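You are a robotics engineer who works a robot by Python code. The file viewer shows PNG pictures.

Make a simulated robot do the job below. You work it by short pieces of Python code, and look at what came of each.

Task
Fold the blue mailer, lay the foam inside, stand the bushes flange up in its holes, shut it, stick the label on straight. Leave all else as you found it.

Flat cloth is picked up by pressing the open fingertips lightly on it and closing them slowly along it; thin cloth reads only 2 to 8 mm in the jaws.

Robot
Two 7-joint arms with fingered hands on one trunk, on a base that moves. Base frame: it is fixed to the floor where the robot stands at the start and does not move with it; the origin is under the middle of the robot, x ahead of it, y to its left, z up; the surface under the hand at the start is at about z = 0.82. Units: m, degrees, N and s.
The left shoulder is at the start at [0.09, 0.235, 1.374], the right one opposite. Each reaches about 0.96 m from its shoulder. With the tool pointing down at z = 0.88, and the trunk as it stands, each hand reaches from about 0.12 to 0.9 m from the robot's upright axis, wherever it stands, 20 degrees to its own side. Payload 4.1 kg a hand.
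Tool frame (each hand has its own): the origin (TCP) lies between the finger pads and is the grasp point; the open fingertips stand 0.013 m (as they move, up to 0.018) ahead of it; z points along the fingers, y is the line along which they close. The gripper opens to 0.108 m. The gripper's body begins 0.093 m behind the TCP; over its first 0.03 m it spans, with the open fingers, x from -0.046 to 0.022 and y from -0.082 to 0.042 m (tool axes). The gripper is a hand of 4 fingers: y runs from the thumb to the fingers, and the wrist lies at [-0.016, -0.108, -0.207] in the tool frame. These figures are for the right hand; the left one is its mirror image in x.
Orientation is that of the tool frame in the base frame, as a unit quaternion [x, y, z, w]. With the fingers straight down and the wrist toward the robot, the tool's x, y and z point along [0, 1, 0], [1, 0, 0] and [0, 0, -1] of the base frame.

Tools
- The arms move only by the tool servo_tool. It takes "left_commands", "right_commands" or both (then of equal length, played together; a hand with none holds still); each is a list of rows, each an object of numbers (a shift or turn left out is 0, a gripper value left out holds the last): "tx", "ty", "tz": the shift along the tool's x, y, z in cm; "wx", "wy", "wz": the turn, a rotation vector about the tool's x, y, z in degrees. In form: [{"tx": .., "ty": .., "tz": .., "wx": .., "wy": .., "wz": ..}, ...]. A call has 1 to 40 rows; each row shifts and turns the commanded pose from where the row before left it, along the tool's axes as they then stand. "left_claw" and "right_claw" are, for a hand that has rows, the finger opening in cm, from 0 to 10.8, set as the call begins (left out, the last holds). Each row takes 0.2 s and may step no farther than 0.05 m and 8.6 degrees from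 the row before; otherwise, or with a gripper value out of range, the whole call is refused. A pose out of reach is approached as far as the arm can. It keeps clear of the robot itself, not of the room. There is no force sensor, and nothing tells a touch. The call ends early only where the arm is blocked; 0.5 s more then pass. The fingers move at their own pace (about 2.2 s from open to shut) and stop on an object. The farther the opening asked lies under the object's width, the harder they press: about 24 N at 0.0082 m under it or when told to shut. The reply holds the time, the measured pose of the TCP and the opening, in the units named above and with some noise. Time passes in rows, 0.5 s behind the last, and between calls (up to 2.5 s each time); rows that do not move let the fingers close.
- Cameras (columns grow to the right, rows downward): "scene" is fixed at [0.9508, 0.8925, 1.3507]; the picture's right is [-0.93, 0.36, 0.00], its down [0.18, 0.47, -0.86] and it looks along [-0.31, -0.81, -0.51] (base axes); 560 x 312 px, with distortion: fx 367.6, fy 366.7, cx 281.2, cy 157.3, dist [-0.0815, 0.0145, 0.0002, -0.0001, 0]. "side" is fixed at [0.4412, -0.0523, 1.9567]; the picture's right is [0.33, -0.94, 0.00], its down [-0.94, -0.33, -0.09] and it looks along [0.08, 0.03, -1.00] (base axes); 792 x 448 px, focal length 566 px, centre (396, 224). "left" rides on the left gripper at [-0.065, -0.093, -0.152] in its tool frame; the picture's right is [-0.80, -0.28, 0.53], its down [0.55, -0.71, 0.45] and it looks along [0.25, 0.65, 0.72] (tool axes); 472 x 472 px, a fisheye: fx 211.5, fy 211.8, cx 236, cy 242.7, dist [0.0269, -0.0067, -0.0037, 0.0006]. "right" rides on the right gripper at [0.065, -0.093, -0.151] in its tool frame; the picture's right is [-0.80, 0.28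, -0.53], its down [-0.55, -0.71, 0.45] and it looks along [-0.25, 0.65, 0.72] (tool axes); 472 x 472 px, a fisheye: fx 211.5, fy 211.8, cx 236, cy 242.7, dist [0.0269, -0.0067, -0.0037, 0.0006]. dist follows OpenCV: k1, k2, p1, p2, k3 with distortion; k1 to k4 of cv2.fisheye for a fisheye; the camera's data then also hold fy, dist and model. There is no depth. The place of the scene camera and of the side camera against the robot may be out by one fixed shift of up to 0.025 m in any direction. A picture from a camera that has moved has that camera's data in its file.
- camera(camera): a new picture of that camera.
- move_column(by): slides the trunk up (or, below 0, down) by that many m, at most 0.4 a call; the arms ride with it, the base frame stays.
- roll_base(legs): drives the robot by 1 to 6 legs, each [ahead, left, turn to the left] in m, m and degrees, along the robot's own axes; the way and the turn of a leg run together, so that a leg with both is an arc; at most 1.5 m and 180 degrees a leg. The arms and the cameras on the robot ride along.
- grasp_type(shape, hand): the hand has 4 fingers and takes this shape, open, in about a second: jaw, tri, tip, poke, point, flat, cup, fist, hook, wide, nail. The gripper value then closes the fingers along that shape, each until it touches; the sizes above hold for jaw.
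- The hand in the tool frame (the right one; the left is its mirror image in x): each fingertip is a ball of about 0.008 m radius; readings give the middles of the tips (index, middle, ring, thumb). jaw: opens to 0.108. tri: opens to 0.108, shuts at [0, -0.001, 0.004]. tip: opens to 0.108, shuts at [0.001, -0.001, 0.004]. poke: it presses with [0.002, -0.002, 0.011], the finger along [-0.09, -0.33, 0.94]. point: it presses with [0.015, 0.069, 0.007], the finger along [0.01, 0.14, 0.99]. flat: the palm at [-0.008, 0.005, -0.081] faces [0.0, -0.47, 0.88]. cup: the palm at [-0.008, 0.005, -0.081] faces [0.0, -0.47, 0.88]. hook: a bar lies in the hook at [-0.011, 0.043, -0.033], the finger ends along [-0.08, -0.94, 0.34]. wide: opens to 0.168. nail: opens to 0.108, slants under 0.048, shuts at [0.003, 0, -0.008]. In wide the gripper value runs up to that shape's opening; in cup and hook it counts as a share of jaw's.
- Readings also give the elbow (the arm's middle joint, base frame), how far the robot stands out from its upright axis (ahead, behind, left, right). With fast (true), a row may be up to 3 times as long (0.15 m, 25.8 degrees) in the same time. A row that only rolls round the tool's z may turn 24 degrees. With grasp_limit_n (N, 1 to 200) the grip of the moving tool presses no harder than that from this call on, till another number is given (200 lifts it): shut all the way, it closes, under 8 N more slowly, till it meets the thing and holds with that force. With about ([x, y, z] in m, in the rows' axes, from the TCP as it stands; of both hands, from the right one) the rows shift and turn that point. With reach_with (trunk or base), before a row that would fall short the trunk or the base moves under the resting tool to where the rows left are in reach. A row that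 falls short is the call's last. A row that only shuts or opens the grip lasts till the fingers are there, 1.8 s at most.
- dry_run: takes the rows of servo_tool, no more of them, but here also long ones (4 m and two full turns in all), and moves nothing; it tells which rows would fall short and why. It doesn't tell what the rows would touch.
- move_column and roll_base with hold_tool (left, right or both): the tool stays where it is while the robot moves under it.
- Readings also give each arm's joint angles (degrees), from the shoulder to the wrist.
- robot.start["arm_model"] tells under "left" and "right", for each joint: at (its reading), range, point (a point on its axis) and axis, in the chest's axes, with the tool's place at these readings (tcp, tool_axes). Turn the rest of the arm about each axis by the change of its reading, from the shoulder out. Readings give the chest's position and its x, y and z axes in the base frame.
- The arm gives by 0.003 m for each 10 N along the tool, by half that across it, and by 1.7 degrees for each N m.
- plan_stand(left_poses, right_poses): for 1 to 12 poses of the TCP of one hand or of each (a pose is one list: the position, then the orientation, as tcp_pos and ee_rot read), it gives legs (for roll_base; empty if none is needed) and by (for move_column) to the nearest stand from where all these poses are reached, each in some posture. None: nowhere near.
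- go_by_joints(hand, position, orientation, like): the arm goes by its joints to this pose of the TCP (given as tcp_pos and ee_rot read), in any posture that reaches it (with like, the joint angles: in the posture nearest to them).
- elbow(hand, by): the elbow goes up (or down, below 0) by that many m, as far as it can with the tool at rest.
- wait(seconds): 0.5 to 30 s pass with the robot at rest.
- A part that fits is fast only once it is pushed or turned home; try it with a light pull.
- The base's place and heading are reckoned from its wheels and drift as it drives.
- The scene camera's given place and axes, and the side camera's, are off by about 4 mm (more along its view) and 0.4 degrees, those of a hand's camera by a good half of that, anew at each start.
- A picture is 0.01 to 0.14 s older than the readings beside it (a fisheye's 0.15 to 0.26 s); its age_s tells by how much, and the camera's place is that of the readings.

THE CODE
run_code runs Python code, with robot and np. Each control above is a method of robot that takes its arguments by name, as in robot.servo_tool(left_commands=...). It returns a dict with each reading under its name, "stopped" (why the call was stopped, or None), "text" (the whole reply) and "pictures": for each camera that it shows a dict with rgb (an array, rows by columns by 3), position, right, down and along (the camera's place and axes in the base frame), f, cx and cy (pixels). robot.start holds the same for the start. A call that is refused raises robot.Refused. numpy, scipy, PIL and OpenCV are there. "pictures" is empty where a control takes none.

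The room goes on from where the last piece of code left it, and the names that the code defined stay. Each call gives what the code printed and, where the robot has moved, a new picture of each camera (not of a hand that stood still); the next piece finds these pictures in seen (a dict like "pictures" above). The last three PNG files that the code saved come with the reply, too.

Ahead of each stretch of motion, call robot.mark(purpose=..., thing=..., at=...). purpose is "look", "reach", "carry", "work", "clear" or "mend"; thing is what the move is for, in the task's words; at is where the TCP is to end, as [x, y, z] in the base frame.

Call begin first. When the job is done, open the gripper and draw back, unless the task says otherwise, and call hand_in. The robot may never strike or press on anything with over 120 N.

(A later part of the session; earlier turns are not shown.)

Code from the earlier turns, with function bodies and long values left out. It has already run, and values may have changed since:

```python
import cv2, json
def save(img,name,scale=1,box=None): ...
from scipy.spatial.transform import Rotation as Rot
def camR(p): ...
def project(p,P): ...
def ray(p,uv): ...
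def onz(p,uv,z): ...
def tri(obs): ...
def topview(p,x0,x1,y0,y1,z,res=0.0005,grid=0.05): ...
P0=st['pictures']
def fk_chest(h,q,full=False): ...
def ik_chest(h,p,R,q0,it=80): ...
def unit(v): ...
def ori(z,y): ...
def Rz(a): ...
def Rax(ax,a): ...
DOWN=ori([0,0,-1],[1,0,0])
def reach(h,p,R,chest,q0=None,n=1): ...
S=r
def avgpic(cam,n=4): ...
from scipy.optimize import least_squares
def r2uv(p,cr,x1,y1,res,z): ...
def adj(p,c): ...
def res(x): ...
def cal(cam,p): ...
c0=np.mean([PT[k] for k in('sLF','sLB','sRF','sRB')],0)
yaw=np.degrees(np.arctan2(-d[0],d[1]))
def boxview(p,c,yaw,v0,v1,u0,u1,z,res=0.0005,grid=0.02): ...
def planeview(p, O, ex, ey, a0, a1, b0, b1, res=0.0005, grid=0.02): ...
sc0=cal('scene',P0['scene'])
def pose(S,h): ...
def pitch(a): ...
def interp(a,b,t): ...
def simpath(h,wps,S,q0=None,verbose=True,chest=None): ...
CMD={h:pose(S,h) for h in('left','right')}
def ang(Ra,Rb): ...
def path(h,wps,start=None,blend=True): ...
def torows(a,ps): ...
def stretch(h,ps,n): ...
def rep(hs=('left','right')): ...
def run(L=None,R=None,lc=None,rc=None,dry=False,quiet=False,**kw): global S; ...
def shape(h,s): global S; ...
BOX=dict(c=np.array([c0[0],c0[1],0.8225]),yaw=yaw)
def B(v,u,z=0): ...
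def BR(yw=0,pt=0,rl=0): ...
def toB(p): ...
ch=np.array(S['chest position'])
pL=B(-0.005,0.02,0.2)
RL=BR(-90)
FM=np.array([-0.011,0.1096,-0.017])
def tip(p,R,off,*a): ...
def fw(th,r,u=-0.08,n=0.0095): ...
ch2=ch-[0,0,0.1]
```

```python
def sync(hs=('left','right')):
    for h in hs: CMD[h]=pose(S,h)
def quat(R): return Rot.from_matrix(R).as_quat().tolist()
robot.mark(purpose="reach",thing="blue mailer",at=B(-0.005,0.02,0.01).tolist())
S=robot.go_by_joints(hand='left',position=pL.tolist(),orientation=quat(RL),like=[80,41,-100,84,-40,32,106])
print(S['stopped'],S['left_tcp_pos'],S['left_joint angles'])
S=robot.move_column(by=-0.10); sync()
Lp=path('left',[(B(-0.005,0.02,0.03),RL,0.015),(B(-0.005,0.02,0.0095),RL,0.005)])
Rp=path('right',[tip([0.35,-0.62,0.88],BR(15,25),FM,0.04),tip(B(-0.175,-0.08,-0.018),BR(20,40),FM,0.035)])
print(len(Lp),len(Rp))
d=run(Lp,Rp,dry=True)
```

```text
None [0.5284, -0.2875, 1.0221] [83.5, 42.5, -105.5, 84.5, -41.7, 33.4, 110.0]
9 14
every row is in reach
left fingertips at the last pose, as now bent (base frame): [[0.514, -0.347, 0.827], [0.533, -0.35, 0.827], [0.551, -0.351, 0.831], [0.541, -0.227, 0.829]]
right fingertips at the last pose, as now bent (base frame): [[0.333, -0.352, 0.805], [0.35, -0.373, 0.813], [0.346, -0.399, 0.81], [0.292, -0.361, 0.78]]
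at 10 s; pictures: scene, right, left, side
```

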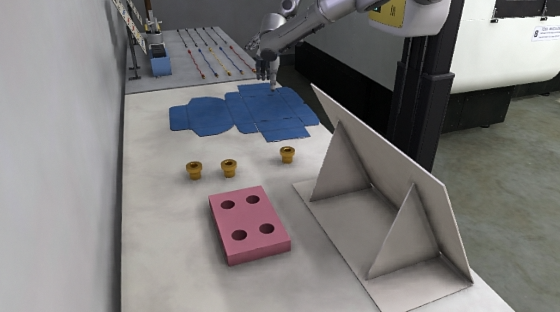

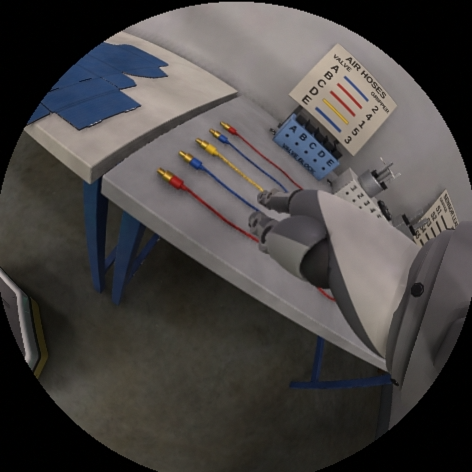

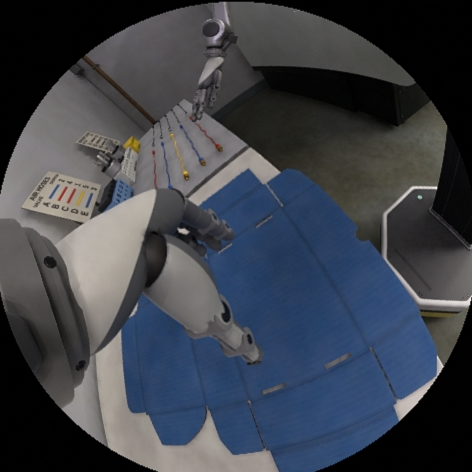

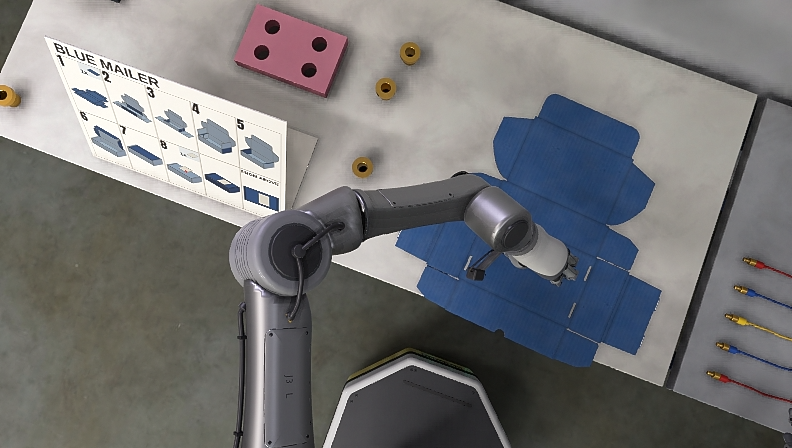

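```python
print(S['right_fingertips'])
FM=np.array(S['right_fingertips'][1])
save(seen['left']['rgb'],'a.png',6,(160,0,280,150))
```

```text
[[0.0122, 0.1009, -0.0222], [-0.0117, 0.1148, -0.0208], [-0.0367, 0.105, -0.0257], [0.0145, 0.0536, -0.0298]]
at 10 s; pictures: a.png
```

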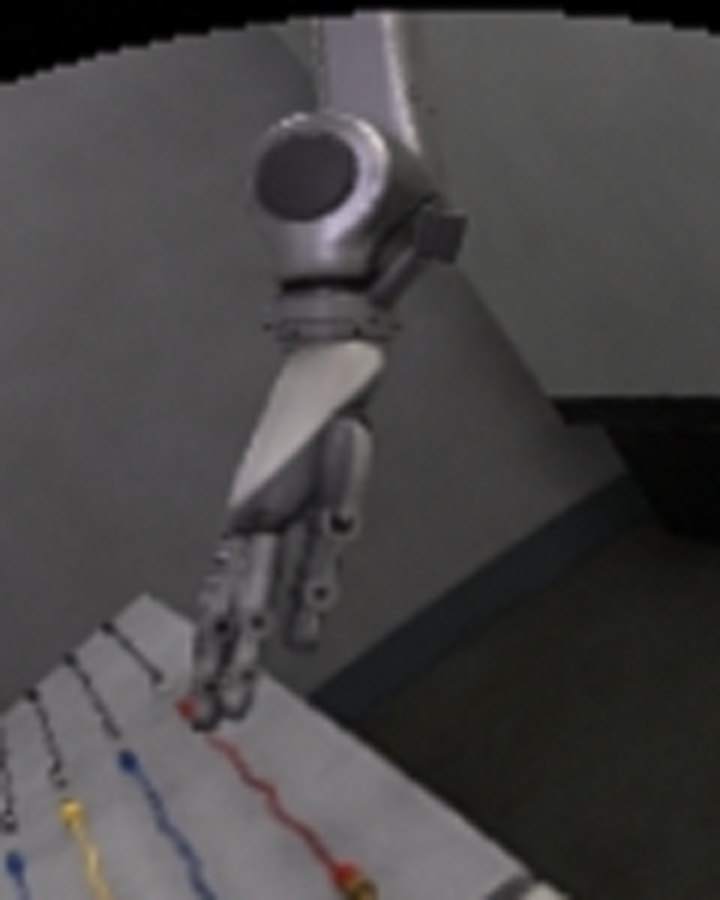

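```python
robot.mark(purpose="reach",thing="blue mailer",at=B(-0.005,0.02,0.01).tolist())
Lp=path('left',[(B(-0.005,0.02,0.03),RL,0.012),(B(-0.005,0.02,0.0095),RL,0.004)])
Rp=path('right',[tip([0.35,-0.62,0.88],BR(15,25),FM,0.04),tip(B(-0.165,-0.08,-0.016),BR(20,40),FM,0.035)])
run(Lp,Rp)
print(S['left_fingertips'],S['right_fingertips'])
def tips(h,box=True):
    p,R=pose(S,h); T=[p+R@np.array(t) for t in S[h+'_fingertips']]
    return np.round([toB(t) for t in T] if box else T,4)
print(tips('left'),tips('right'))
```

```text
left tcp [ 0.5274 -0.286   0.8346] err mm [-1.3  0.5  2.6] deg 0.7 gap 0.1069 q [74, 37, -105, 76, -41, 31, 102] elbow [0.4  0.07 1.2 ]
right tcp [ 0.2843 -0.3802  0.7184] err mm [-1.2  0.   1.6] deg 0.3 gap 0.0001 q [-18, 32, -56, 98, -101, -40, 119] elbow [-0.08 -0.71  0.94]
[[-0.0087, 0.0606, 0.0036], [0.0098, 0.0607, 0.0042], [0.0278, 0.0619, -0.0004], [0.0068, -0.061, 0.0022]] [[0.0122, 0.1009, -0.0222], [-0.0117, 0.1148, -0.0208], [-0.0367, 0.105, -0.0257], [0.0145, 0.0536, -0.0298]]
[[-0.0152 -0.0402  0.0092]
 [ 0.0033 -0.0404  0.0087]
 [ 0.0213 -0.0416  0.0134]
 [ 0.0007  0.0813  0.0092]] [[-0.1851 -0.0617 -0.0223]
 [-0.166  -0.0802 -0.0146]
 [-0.1674 -0.1074 -0.0172]
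 [-0.2246 -0.0736 -0.0468]]
at 14 s; pictures: scene, right, left, side
```

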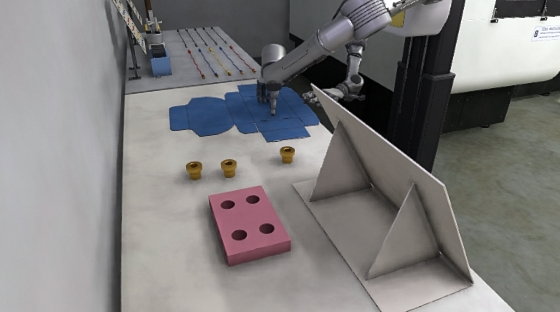

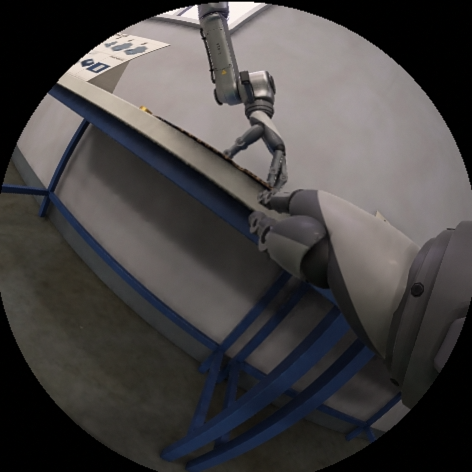

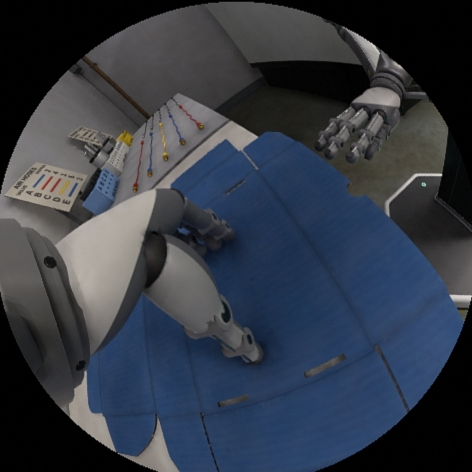

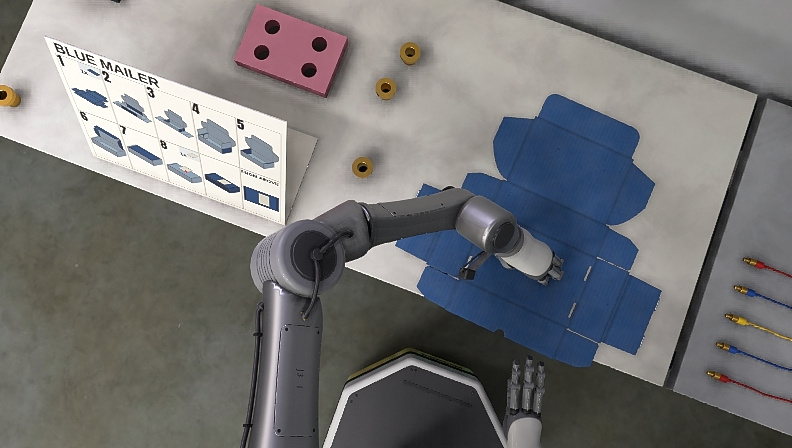

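```python
BOX['c'][2]=0.8235
robot.mark(purpose="work",thing="blue mailer front wall",at=(fw(120,0.05)-BR(20,22)@FM).tolist())
w=[tip(B(-0.1385,-0.08,-0.015),BR(20,40),FM,0.012)]
for th in (0,10,20,35,50,65,80,95,110,120):
    r=np.interp(th,[0,20,50,120],[0.061,0.057,0.052,0.050]); w.append(tip(fw(th,r),BR(20,np.interp(th,[0,50,120],[40,36,22])),FM,0.008))
Rp=path('right',w); print(len(Rp))
run(None,Rp); rep(('left',)); print(tips('right'))
def grab():
    global V
    V={c:cal(c,robot.camera(camera=c)['pictures'][c]) for c in('left','right','side','scene')}; return V
```

```text
17
right tcp [ 0.3655 -0.3962  0.8115] err mm [-1.7 -0.6  2.2] deg 0.5 gap 0.0001 q [-7, 33, -56, 125, -36, -55, 60] elbow [-0.01 -0.72  0.93]
left tcp [ 0.5305 -0.2878  0.8345] err mm [ 1.8 -1.3  2.5] deg 0.8 gap 0.1059 q [74, 37, -105, 76, -41, 31, 103] elbow [0.4  0.07 1.2 ]
[[-0.0823 -0.0633  0.0473]
 [-0.0613 -0.0783  0.0575]
 [-0.0627 -0.1061  0.0522]
 [-0.127  -0.0764  0.0357]]
at 18 s; pictures: scene, right, side
```

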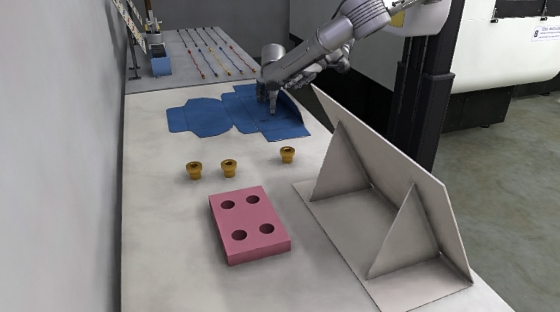

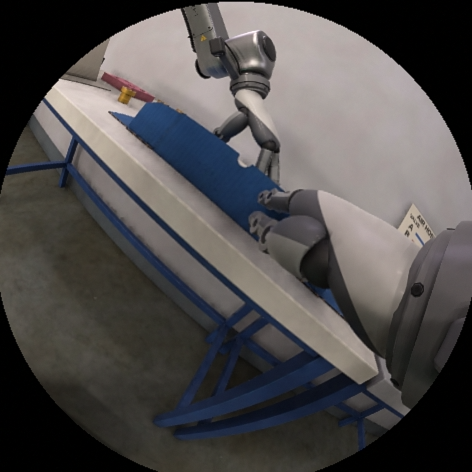

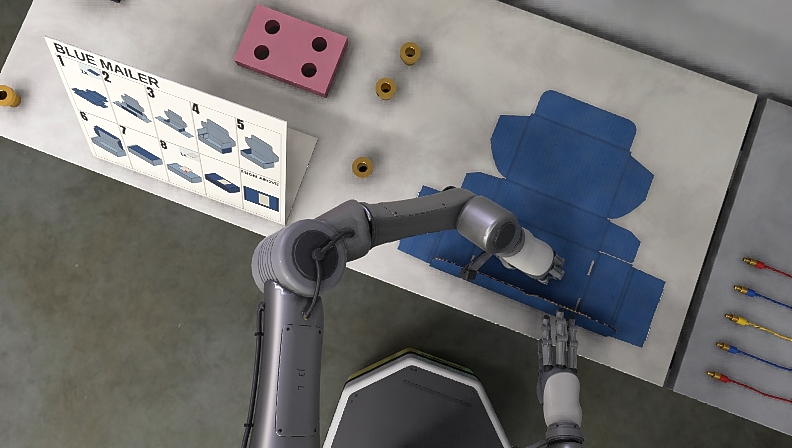

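```python
# articulated blank: panel -> (parent, hinge point(v,u), outward dir(v,u), polygon in flat coords)
PAN={}
PAN['base']=(None,None,None,[(-.0765,-.12),(.0765,-.12),(.0765,.12),(-.0765,.12)])
PAN['F']=('base',(-.0765,0),(-1,0),[(-.0765,-.1175),(-.0765,.1175),(-.146,.1175),(-.146,-.1175)])
PAN['K']=('base',(.0765,0),(1,0),[(.0765,-.1175),(.0765,.1175),(.147,.1175),(.147,-.1175)])
PAN['lid']=('K',(.147,0),(1,0),[(.147,-.11),(.147,.11),(.296,.11),(.296,-.11)])
PAN['tuck']=('lid',(.296,0),(1,0),[(.296,-.105),(.296,.105),(.338,.105),(.352,.099),(.358,.085),(.358,-.085),(.352,-.099),(.338,-.105)])
for s_,n in((1,'L'),(-1,'R')):
    PAN['eF'+n]=('F',(0,s_*.1175),(0,s_),[(-.080,s_*.1175),(-.081,s_*.19),(-.127,s_*.19),(-.140,s_*.163),(-.145,s_*.1175)])
    PAN['eK'+n]=('K',(0,s_*.1175),(0,s_),[(.080,s_*.1175),(.081,s_*.19),(.127,s_*.19),(.140,s_*.163),(.145,s_*.1175)])
    PAN['o'+n]=('base',(0,s_*.12),(0,s_),[(-.0765,s_*.12),(.0765,s_*.12),(.0765,s_*.19),(-.0765,s_*.19)])
    PAN['t'+n]=('o'+n,(0,s_*.19),(0,s_),[(-.074,s_*.19),(.074,s_*.19),(.074,s_*.196),(-.074,s_*.196)])
    PAN['i'+n]=('t'+n,(0,s_*.196),(0,s_),[(-.074,s_*.196),(.074,s_*.196),(.071,s_*.2645),(-.071,s_*.2645)])
    PAN['d'+n]=('lid',(0,s_*.11),(0,s_),[(.149,s_*.11),(.153,s_*.125),(.165,s_*.14),(.188,s_*.157),(.214,s_*.17),(.267,s_*.17),(.289,s_*.11)])
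M_=dict(x=BOX['c'][0],y=BOX['c'][1],z=0.8228,yaw=BOX['yaw'],rx=0.,ry=0.,**{k:0. for k in PAN if k!='base'})
def frames(m):
    T={}
    for k,(par,hp,od,poly) in PAN.items():
        if par is None: T[k]=(Rz(m['yaw'])@Rax([1,0,0],m['rx'])@Rax([0,1,0],m['ry']),np.array([m['x'],m['y'],m['z']]))
        else:
            Rp_,tp=T[par]; Rl=Rax(np.cross([od[0],od[1],0],[0,0,1]),m[k]); h=np.array([hp[0],hp[1],0.])
            T[k]=(Rp_@Rl,tp+Rp_@(h-Rl@h))
    return T
def PP(m,k,v,u,n=0):
    R,t=frames(m)[k]; return t+R@np.array([v,u,n],float)
def polys(m):
    T=frames(m); return {k:np.c_[np.array(PAN[k][3]),np.zeros(len(PAN[k][3]))]@T[k][0].T+T[k][1] for k in PAN}
def overlay(p,m,scale=3,box=None,pts=None,draw=True,gain=1.0):
    a=p['rgb']; box=box or (0,0,a.shape[1],a.shape[0])
    im=cv2.resize(np.ascontiguousarray(a[box[1]:box[3],box[0]:box[2]]),None,fx=scale,fy=scale,interpolation=cv2.INTER_CUBIC)
    if gain!=1: im=np.clip(im*float(gain),0,255).astype(np.uint8)
    f=lambda P:((project(p,P)-box[:2]+0.5)*scale-0.5)
    if draw:
        for k,P in polys(m).items():
            Q=np.concatenate([np.linspace(P[i],P[(i+1)%len(P)],10) for i in range(len(P))])
            uv=f(Q)
            for q in uv[::1]:
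                if np.all(np.abs(q)<5000): cv2.circle(im,tuple(np.round(q).astype(int).tolist()),1,(255,255,0),-1)
    for P in (pts if pts is not None else []):
        cv2.drawMarker(im,tuple(np.round(f(P)).astype(int).tolist()),(255,0,0),cv2.MARKER_CROSS,9,1)
    return im
def blueness(rgb):
    a=rgb.astype(np.float32); return np.clip((a[...,2]-a[...,0])/(a[...,2]+a[...,0]+12)/0.33,0,1)
def samples(m,step=0.008):
    T=frames(m); out=[]
    for k in PAN:
        if k[0]=='t' and k!='tuck': continue
        P=np.array(PAN[k][3])
        for i in range(len(P)):
            a,b=P[i],P[(i+1)%len(P)]; n=max(1,int(np.linalg.norm(b-a)/step))
            for t in (np.arange(n)+.5)/n: out.append((k,np.r_[a+(b-a)*t,0],np.r_[unit(b-a),0]))
    return out
SMP=samples(M_); SK=np.array([s[0] for s in SMP]); SP=np.array([s[1] for s in SMP]); SD=np.array([s[2] for s in SMP])
def smp3(m):
    T=frames(m); P=np.zeros_like(SP); D=P.copy()
    for k in PAN:
        i=SK==k; P[i]=SP[i]@T[k][0].T+T[k][1]; D[i]=SD[i]@T[k][0].T
    return P,D
def silh(p,m,ss=2):
    a=p['rgb']; im=np.zeros((a.shape[0]*ss,a.shape[1]*ss),np.uint8)
    for k,P in polys(m).items():
        Q=np.concatenate([np.linspace(P[i],P[(i+1)%len(P)],8) for i in range(len(P))])
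        cv2.fillPoly(im,[np.round(np.clip((project(p,Q)+.5)*ss-.5,-4000,4000)*8).astype(np.int32)],255,shift=3)
    return cv2.morphologyEx(im,cv2.MORPH_CLOSE,np.ones((5,5),np.uint8))
from scipy.ndimage import map_coordinates
def fit(m,keys,views,rngs=(10,6,3,2),picks=(),verbose=True):
    m=dict(m); sc_=np.array([0.001 if k in 'xyz' else (0.3 if k in('yaw','rx','ry') else 2.) for k in keys])
    BL=[blueness(p['rgb']) for p in views]
    for rg in rngs:
        P,D=smp3(m); C=[]
        for p,bl in zip(views,BL):
            uv=project(p,P); d=project(p,P+D*1e-3)-uv; d/=np.linalg.norm(d,axis=1)[:,None]+1e-12; n=np.c_[-d[:,1],d[:,0]]
            sl=silh(p,m); g=lambda q:map_coordinates(sl,[(q[:,1]+.5)*2-.5,(q[:,0]+.5)*2-.5],order=0,cval=128)
            a,b=g(uv+2*n),g(uv-2*n); n[(a==255)&(b==0)]*=-1; ok=((a==0)&(b==255))|((a==255)&(b==0))
            if p.get('model')=='fisheye': ok&=np.linalg.norm(uv-[236,242.7],axis=1)<228
            ts=np.arange(-rg-1,rg+1.01,.25); q=uv[:,None]+ts[None,:,None]*n[:,None]
            pr=map_coordinates(bl,[q[...,1],q[...,0]],order=1); gr=pr[:,:-8]-pr[:,8:]; j=(gr-0.01*np.abs(ts[4:-4])).argmax(1); ok&=gr[np.arange(len(j)),j]>0.35
            C.append((p,np.where(ok)[0],(uv+ts[4:-4][j][:,None]*n)[ok],n[ok]))
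        m0=dict(m)
        def rs(x):
            mm=dict(m0); mm.update({k:m0[k]+v for k,v in zip(keys,x*sc_)}); P,_=smp3(mm)
            o=[np.sum((project(p,P[i])-t)*n,1) for p,i,t,n in C]+[x*0.03]
            for p,k,vu,uv in picks: o.append(np.repeat(project(p,PP(mm,k,*vu))-uv,8))
            return np.concatenate(o)
        s=least_squares(rs,np.zeros(len(keys)),loss='soft_l1' if rg>4 else 'cauchy',f_scale=1.0)
        m.update({k:m0[k]+v for k,v in zip(keys,s.x*sc_)})
    if verbose: print({k:round(float(m[k]),4 if k in 'xyz' else 1) for k in keys},'n',[len(c[1]) for c in C],'med',round(float(np.median(np.abs(s.fun))),2))
    return m
def setbox(m): BOX['c']=np.array([m['x'],m['y'],0.8235]); BOX['yaw']=m['yaw']
grab(); M_['F']=112; M_['yaw']=-2.5; M_['x']+=0.006
M_=fit(M_,['x','y','yaw','F'],[V['side'],V['left'],V['scene'],V['right']])
M_=fit(M_,['x','y','yaw','F','eFL','eFR','K','oL','oR'],[V['side'],V['left'],V['scene'],V['right']],(3,2))
SB=(370,60,720,400)
save(overlay(V['side'],M_,3,SB,list(tips('right',False))+list(tips('left',False))),'a.png'); save(overlay(V['left'],M_,2.5,pts=tips('right',False)),'b.png'); save(overlay(V['right'],M_,2.5,pts=tips('left',False)),'c.png')
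```

```text
{'x': 0.538, 'y': -0.3122, 'yaw': -2.3, 'F': 108.9} n [240, 130, 204, 113] med 0.26
{'x': 0.538, 'y': -0.3117, 'yaw': -2.3, 'F': 109.1, 'eFL': 0.0, 'eFR': -3.1, 'K': 0.3, 'oL': -0.1, 'oR': 1.0} n [244, 130, 204, 115] med 0.26
at 18 s; pictures: a.png, b.png, c.png
```

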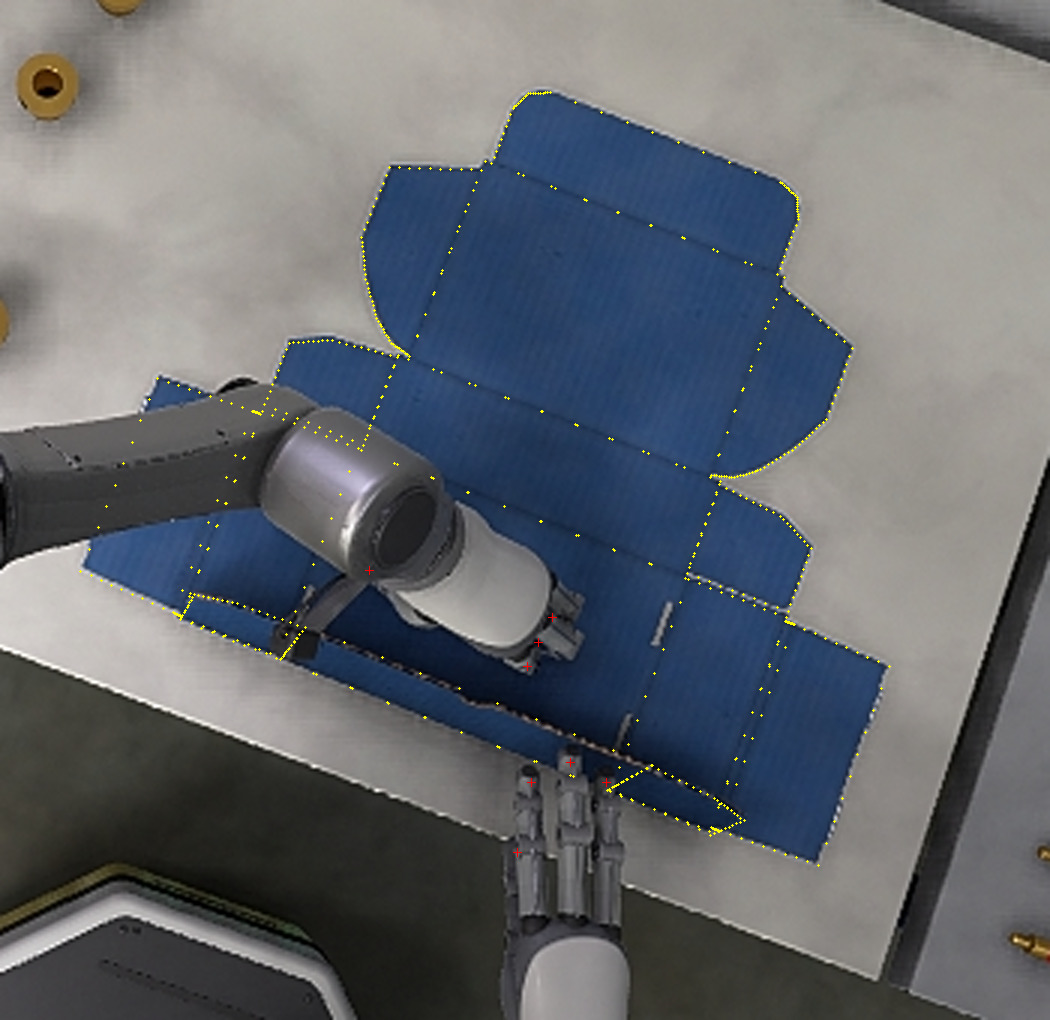

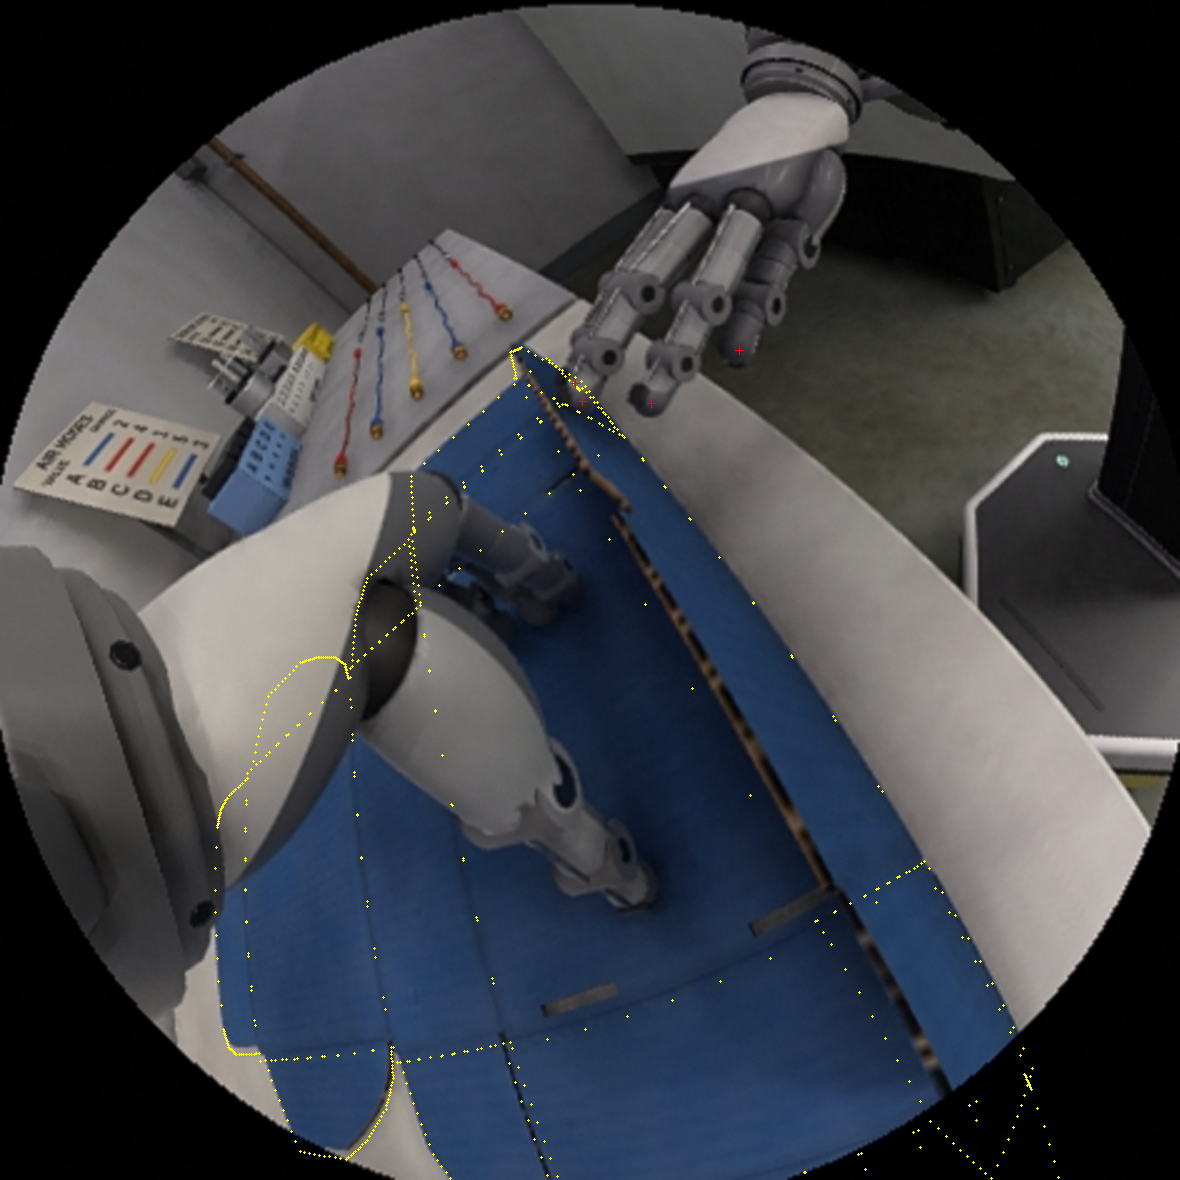

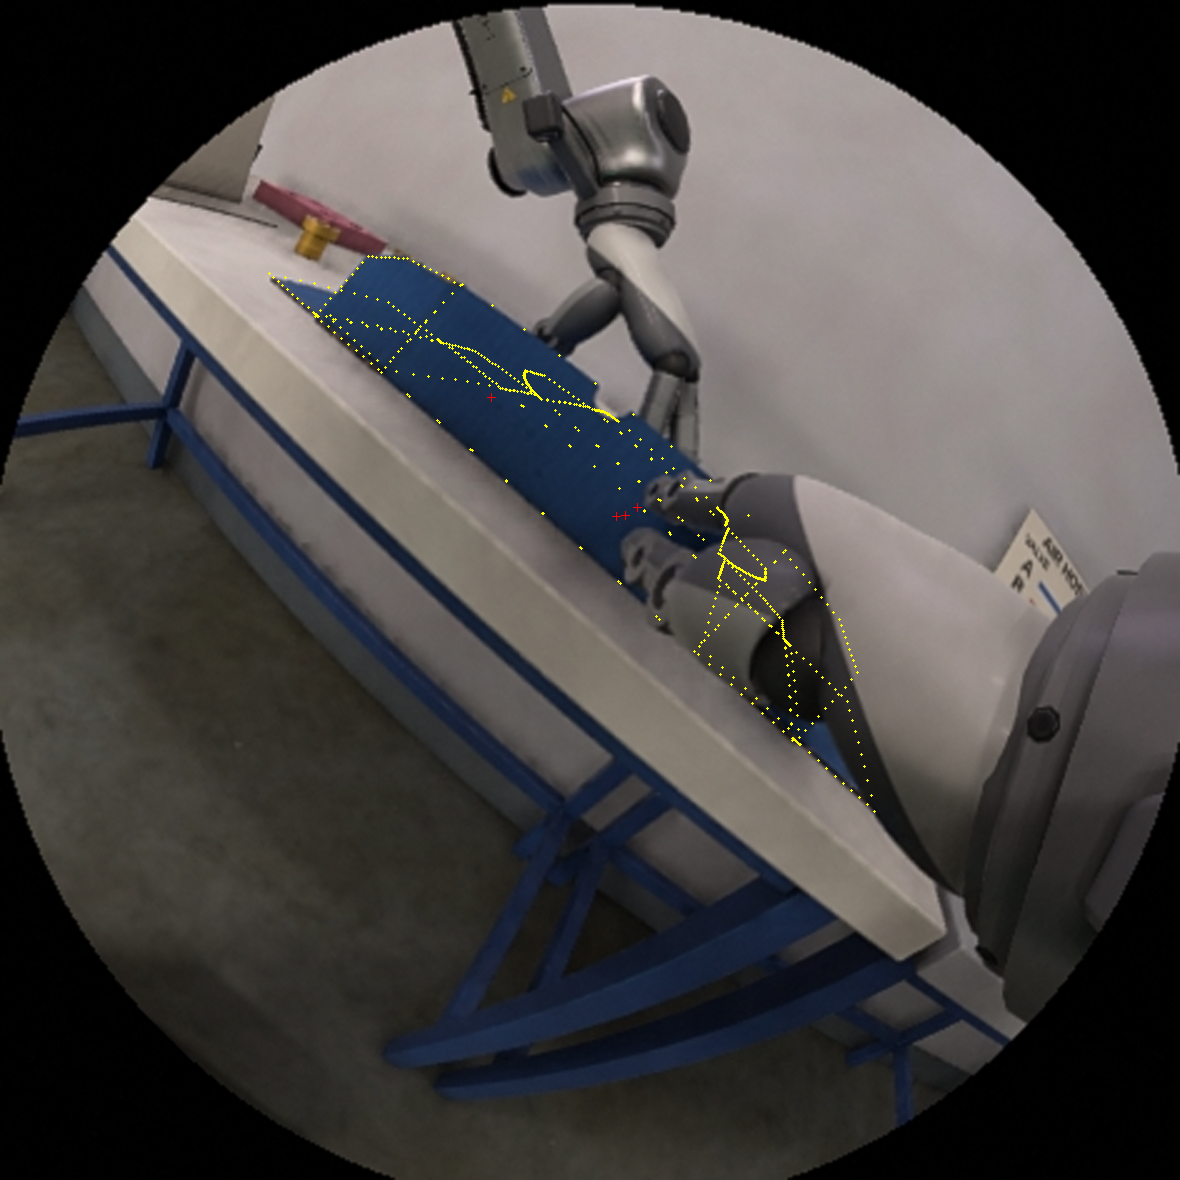

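```python
setbox(M_)
robot.mark(purpose="work",thing="blue mailer front wall",at=(fw(70,0.05)-BR(18,26)@FM).tolist())
Lp=path('left',[(CMD['left'][0]+[0.002,-0.001,-0.003],None,0.002)])
Rp=path('right',[tip(fw(95,0.052),BR(18,23),FM,0.008),tip(fw(68,0.054),BR(18,28),FM,0.008)])
run(Lp,Rp); grab()
M_['F']=80
M_=fit(M_,['x','y','yaw','F'],[V['side'],V['left'],V['scene'],V['right']],(14,10,6,3,2))
save(overlay(V['left'],M_,2.5,pts=tips('right',False)),'b.png')
```

```text
left tcp [ 0.5296 -0.2891  0.835 ] err mm [-1.1 -1.6  6. ] deg 1.2 gap 0.1056 q [74, 37, -104, 76, -41, 31, 102] elbow [0.39 0.07 1.2 ]
right tcp [ 0.3372 -0.402   0.7982] err mm [-0.8 -1.   0.5] deg 0.3 gap 0.0001 q [-16, 33, -53, 121, -51, -42, 68] elbow [-0.07 -0.72  0.93]
{'x': 0.5392, 'y': -0.3116, 'yaw': -2.4, 'F': 70.2} n [213, 94, 203, 105] med 0.49
at 19 s; pictures: scene, right, side, b.png
```

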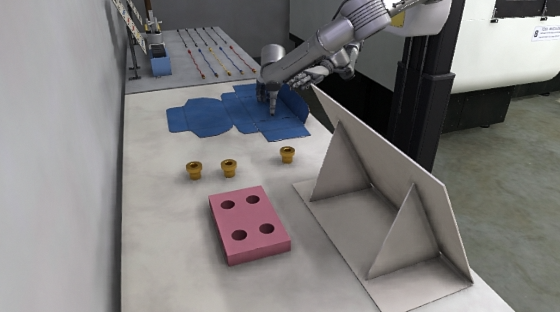

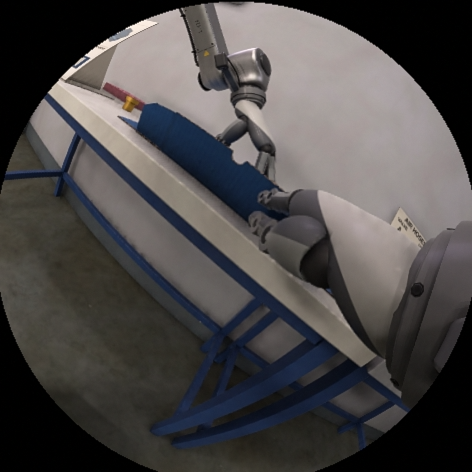

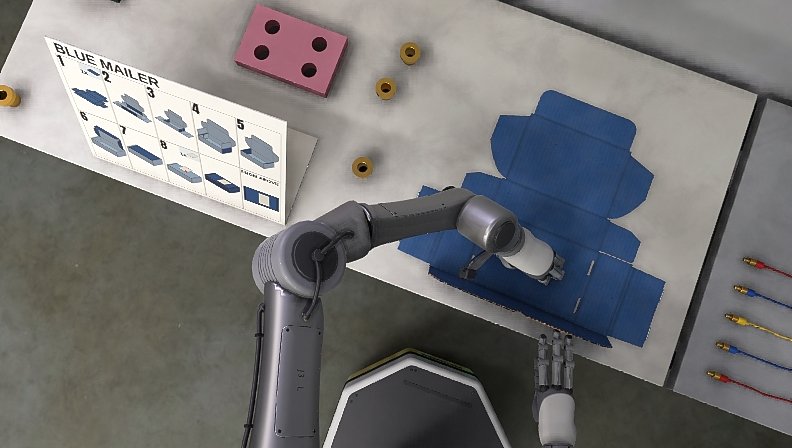

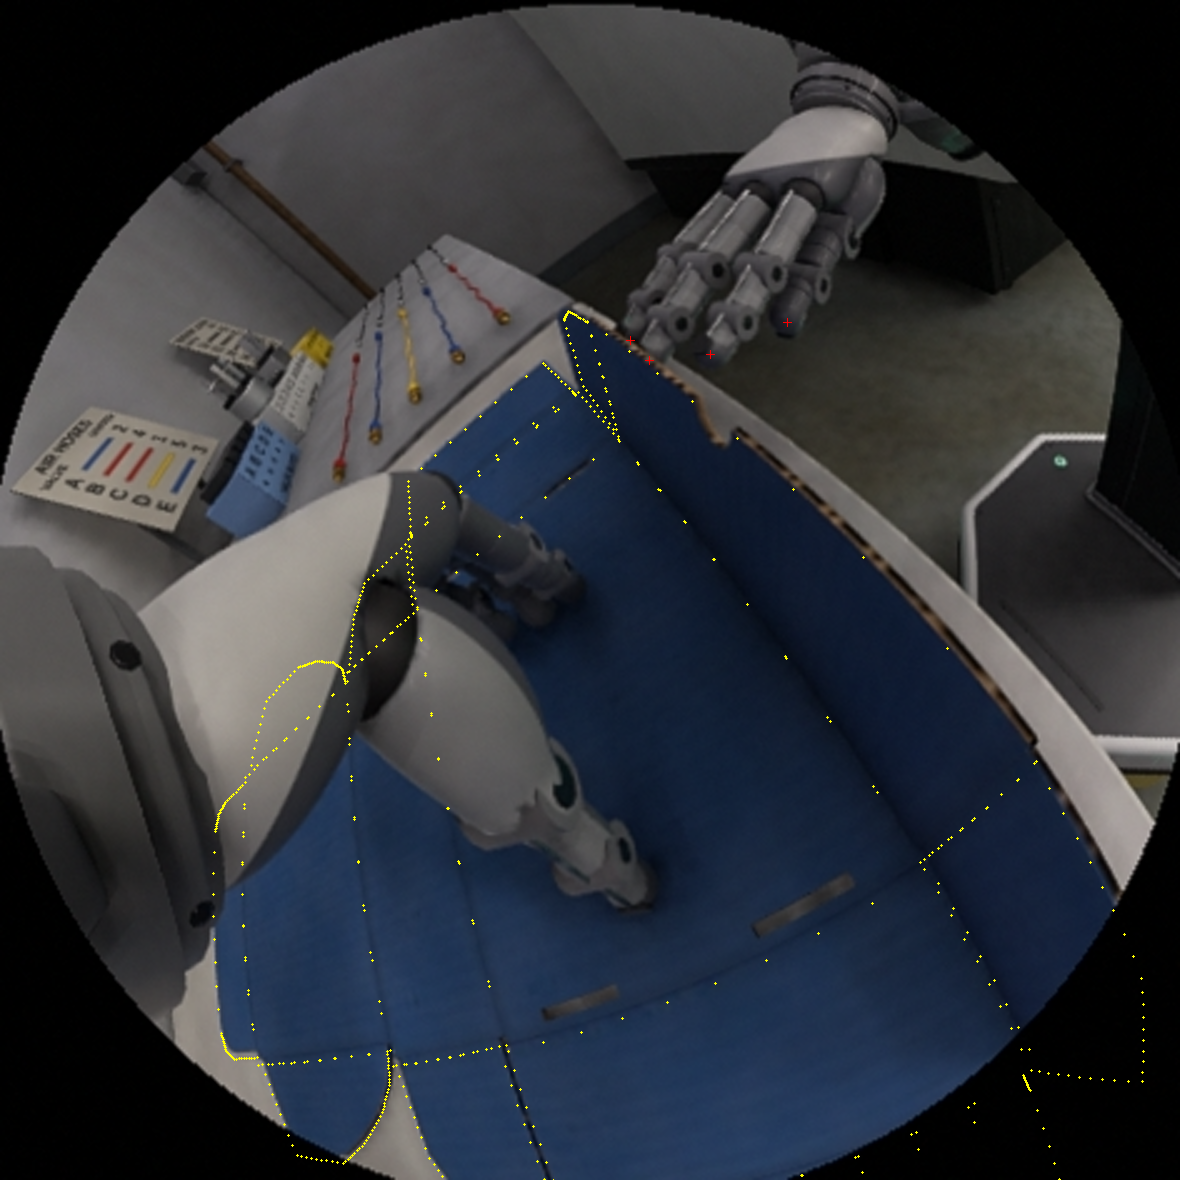

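```python
setbox(M_)
Rp=path('right',[tip(fw(50,0.055),BR(18,32),FM,0.008),tip(fw(35,0.056),BR(18,36),FM,0.008)])
run(None,Rp); grab()
M_['F']=62
M_=fit(M_,['x','y','yaw','F'],[V['side'],V['left'],V['scene'],V['right']],(14,10,6,3,2))
save(overlay(V['left'],M_,2.5,pts=tips('right',False)),'b.png')
```

```text
right tcp [ 0.325  -0.3976  0.7637] err mm [-2.4 -0.8  0.2] deg 0.3 gap 0.0001 q [-22, 28, -44, 108, -83, -26, 96] elbow [-0.12 -0.69  0.93]
{'x': 0.5392, 'y': -0.3115, 'yaw': -2.4, 'F': 52.4} n [209, 92, 205, 173] med 0.49
at 21 s; pictures: scene, right, side, b.png
```

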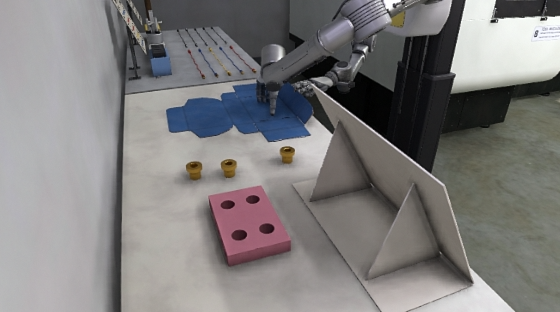

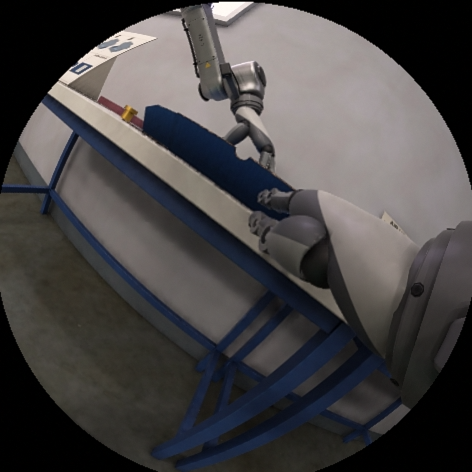

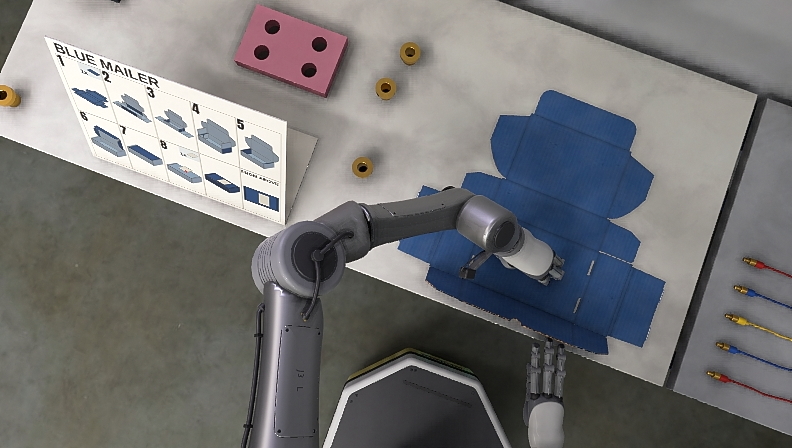

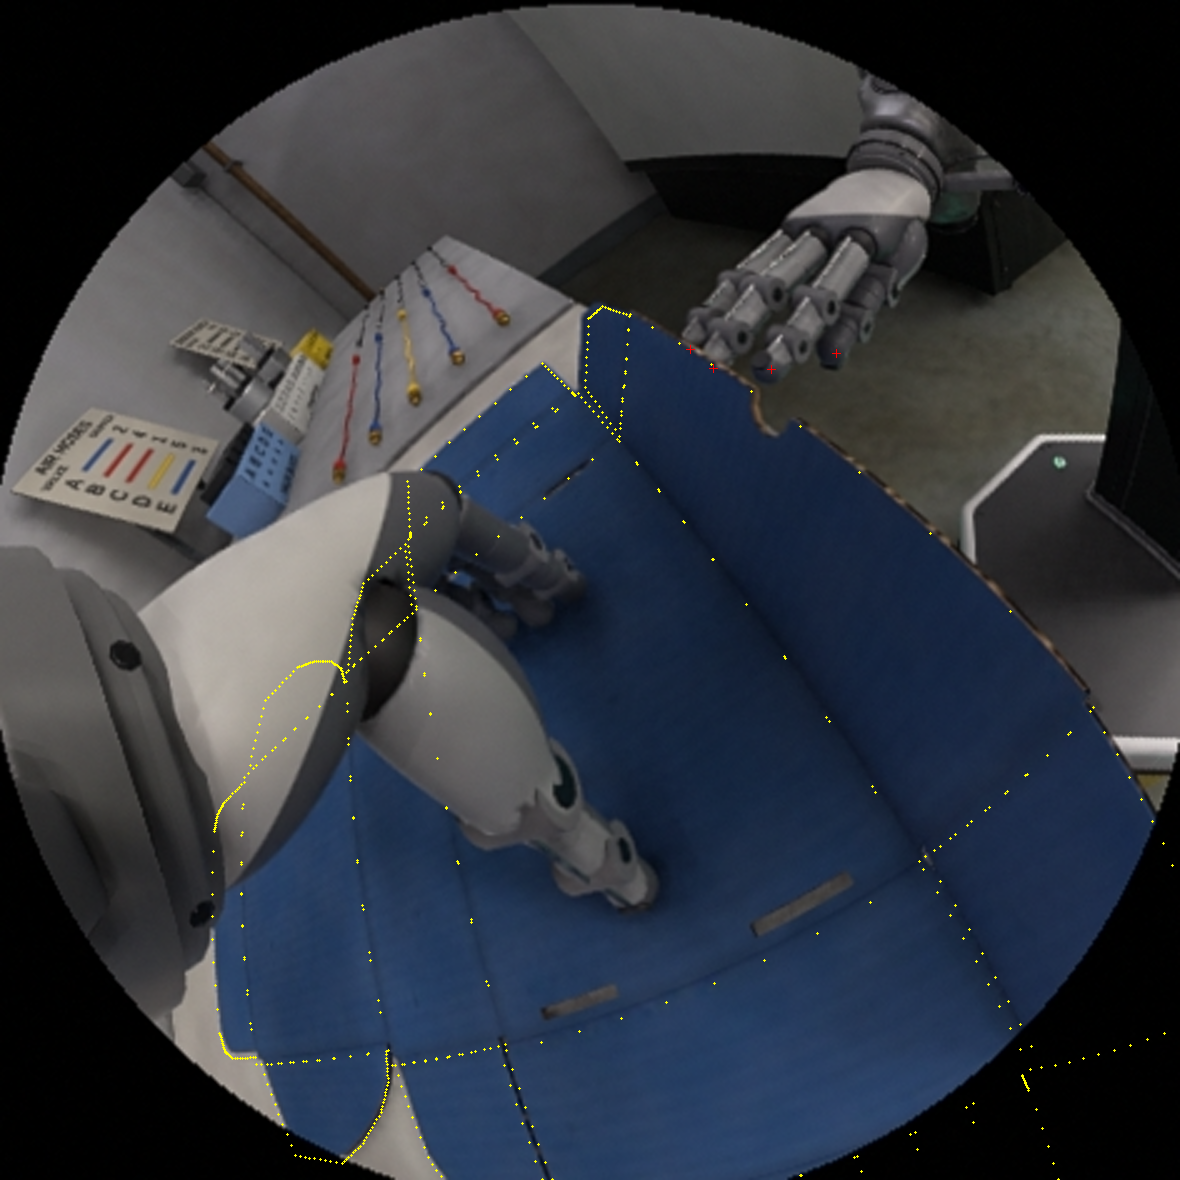

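```python
robot.mark(purpose="work",thing="blue mailer front wall",at=(fw(160,0.05,-0.055)-BR(12,4)@FM).tolist())
RL=BR(-90)
p0=CMD['left'][0]
Lp=path('left',[(p0+[0,0,0.014],None,0.007),(B(0.026,0.015,0.019),RL,0.015),(B(0.026,0.015,0.0045),RL,0.005)])
Rp=path('right',[tip(fw(42,0.054,-0.06),BR(15,35),FM,0.004)]); Rp=stretch('right',Rp,len(Lp))
w=[tip(fw(th,0.052,-0.055),BR(12,np.interp(th,[50,110,160],[35,22,4])),FM,0.009) for th in(55,70,85,100,115,130,145,160)]
Rp+=path('right',w,start=Rp[-1]); print(len(Lp),len(Rp))
run(Lp,Rp); grab(); print(tips('right'))
M_['F']=158
M_=fit(M_,['x','y','yaw','F'],[V['side'],V['left'],V['scene'],V['right']],(10,6,3,2))
save(overlay(V['left'],M_,2.5,pts=tips('right',False)),'b.png')
```

```text
8 18
left tcp [ 0.5672 -0.2975  0.8342] err mm [1.4 0.2 6.2] deg 1.0 gap 0.1055 q [74, 33, -104, 68, -38, 34, 101] elbow [0.4  0.05 1.19]
right tcp [ 0.3888 -0.3718  0.8266] err mm [-3.8  0.9  5.1] deg 1.6 gap 0.0001 q [-1, 16, -48, 127, -17, -82, 39] elbow [ 0.04 -0.61  0.88]
[[-0.0545 -0.0342  0.0342]
 [-0.0313 -0.0526  0.0401]
 [-0.0395 -0.0792  0.0396]
 [-0.1025 -0.0418  0.0384]]
{'x': 0.5432, 'y': -0.3137, 'yaw': -1.5, 'F': 131.5} n [229, 124, 298, 105] med 0.72
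at 25 s; pictures: scene, right, left, side, b.png
```

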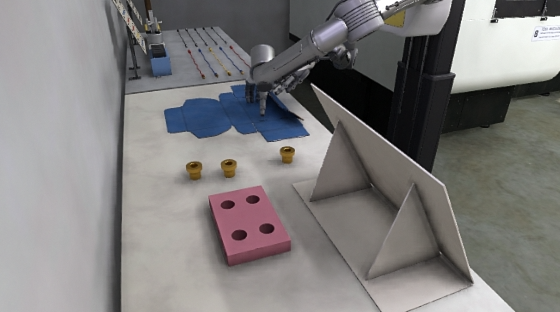

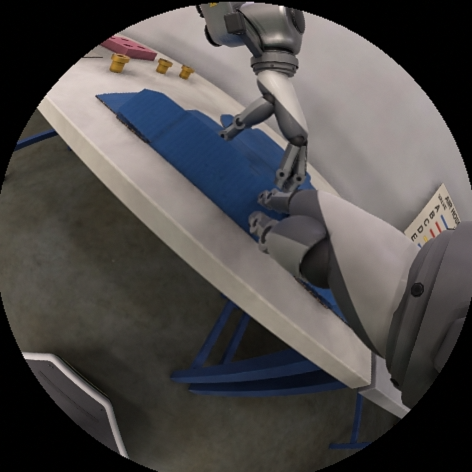

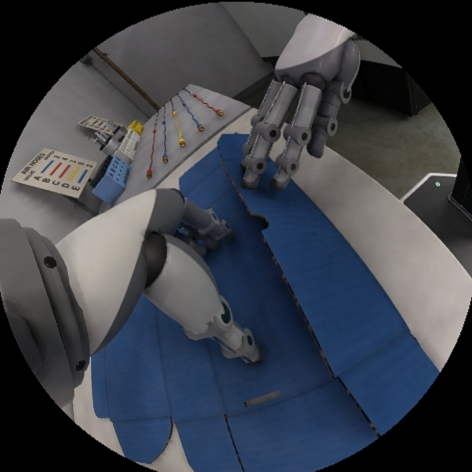

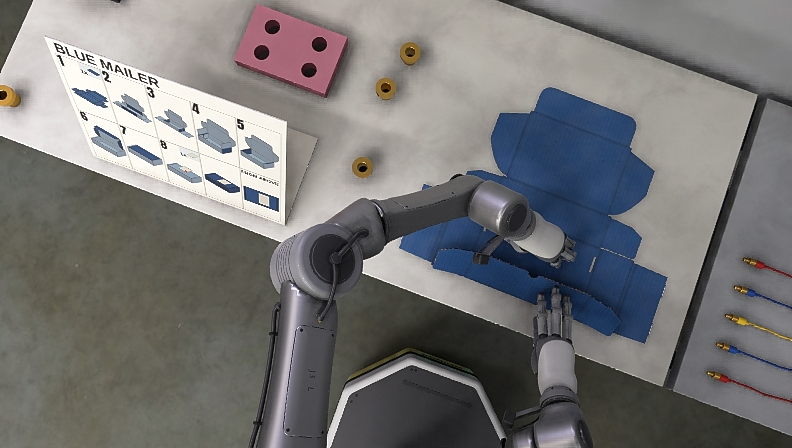

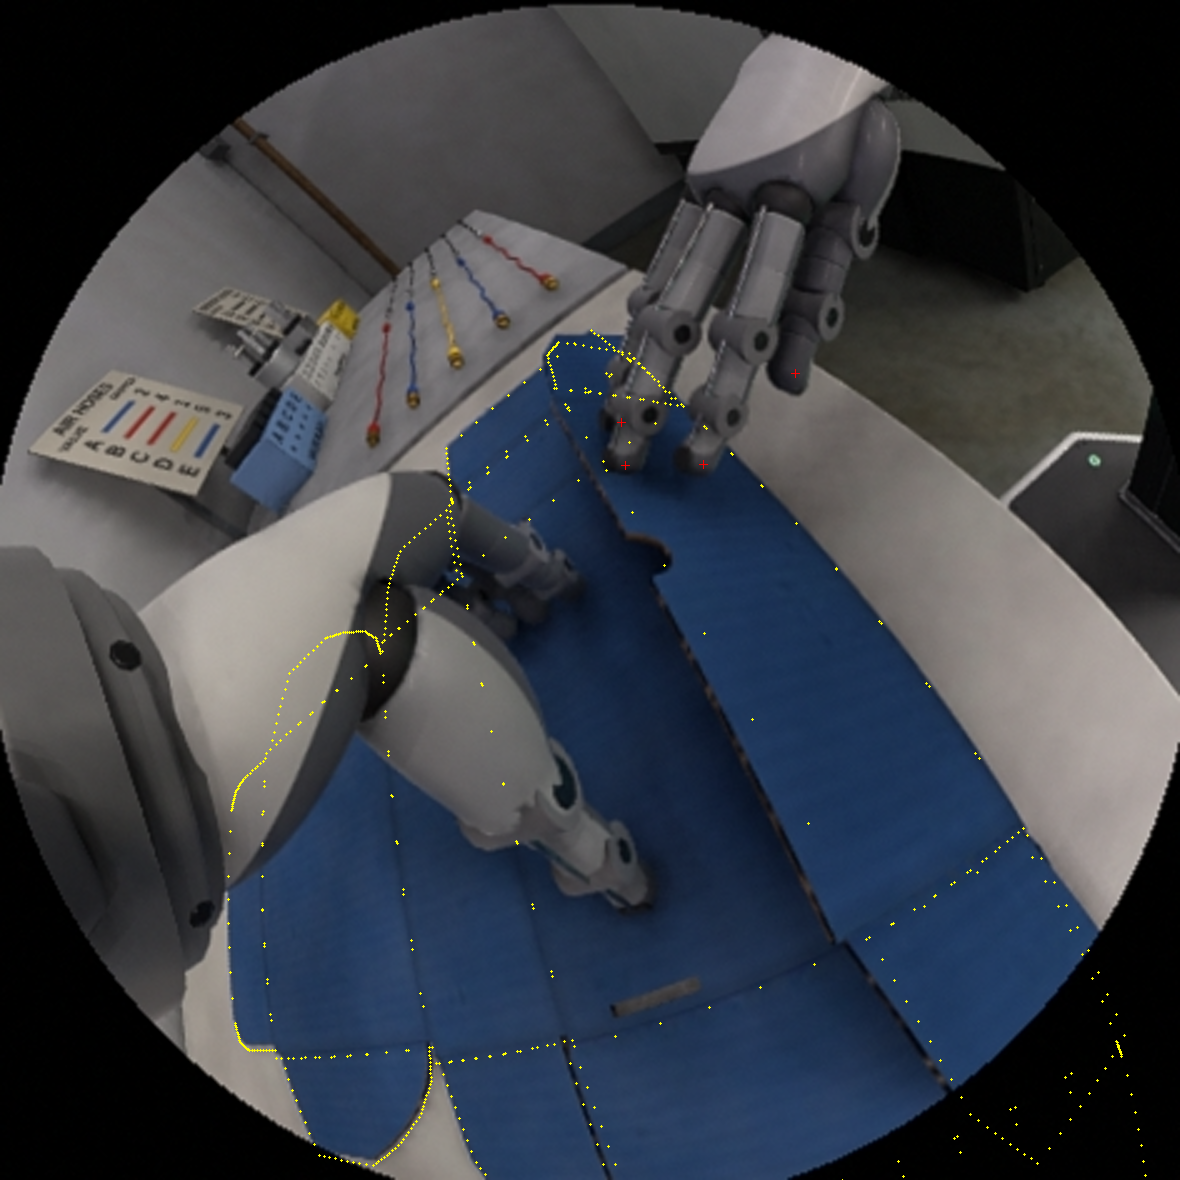

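```python
def px(x,y,scale,box=(0,0)): return np.array([(x+.5)/scale-.5+box[0],(y+.5)/scale-.5+box[1]])
M_=fit(M_,['x','y','yaw','F'],[V['side'],V['left'],V['scene']],(3,2),picks=[(V['left'],'F',(-.146,.1175),px(833,940,2.5))])
setbox(M_); print(tips('right'),tips('left'), S['right_fingertips'])
save(overlay(V['side'],M_,4,(380,200,690,370)),'a.png'); save(overlay(V['scene'],M_,7,(150,60,330,150)),'b.png');save(overlay(V['right'],M_,4,(80,60,380,340),draw=True),'c.png')
```

```text
{'x': 0.544, 'y': -0.3137, 'yaw': -1.6, 'F': 130.7} n [226, 124, 299] med 0.49
[[-0.0599 -0.0316  0.0342]
 [-0.0369 -0.0502  0.0401]
 [-0.0455 -0.0767  0.0396]
 [-0.108  -0.0385  0.0384]] [[ 0.0133 -0.0437  0.008 ]
 [ 0.0336 -0.0481  0.0077]
 [ 0.0498 -0.0454  0.0123]
 [ 0.0303  0.0777  0.0076]] [[0.0113, 0.1005, -0.0216], [-0.0116, 0.1197, -0.0256], [-0.0358, 0.106, -0.0263], [0.0142, 0.0526, -0.0304]]
at 25 s; pictures: a.png, b.png, c.png
```

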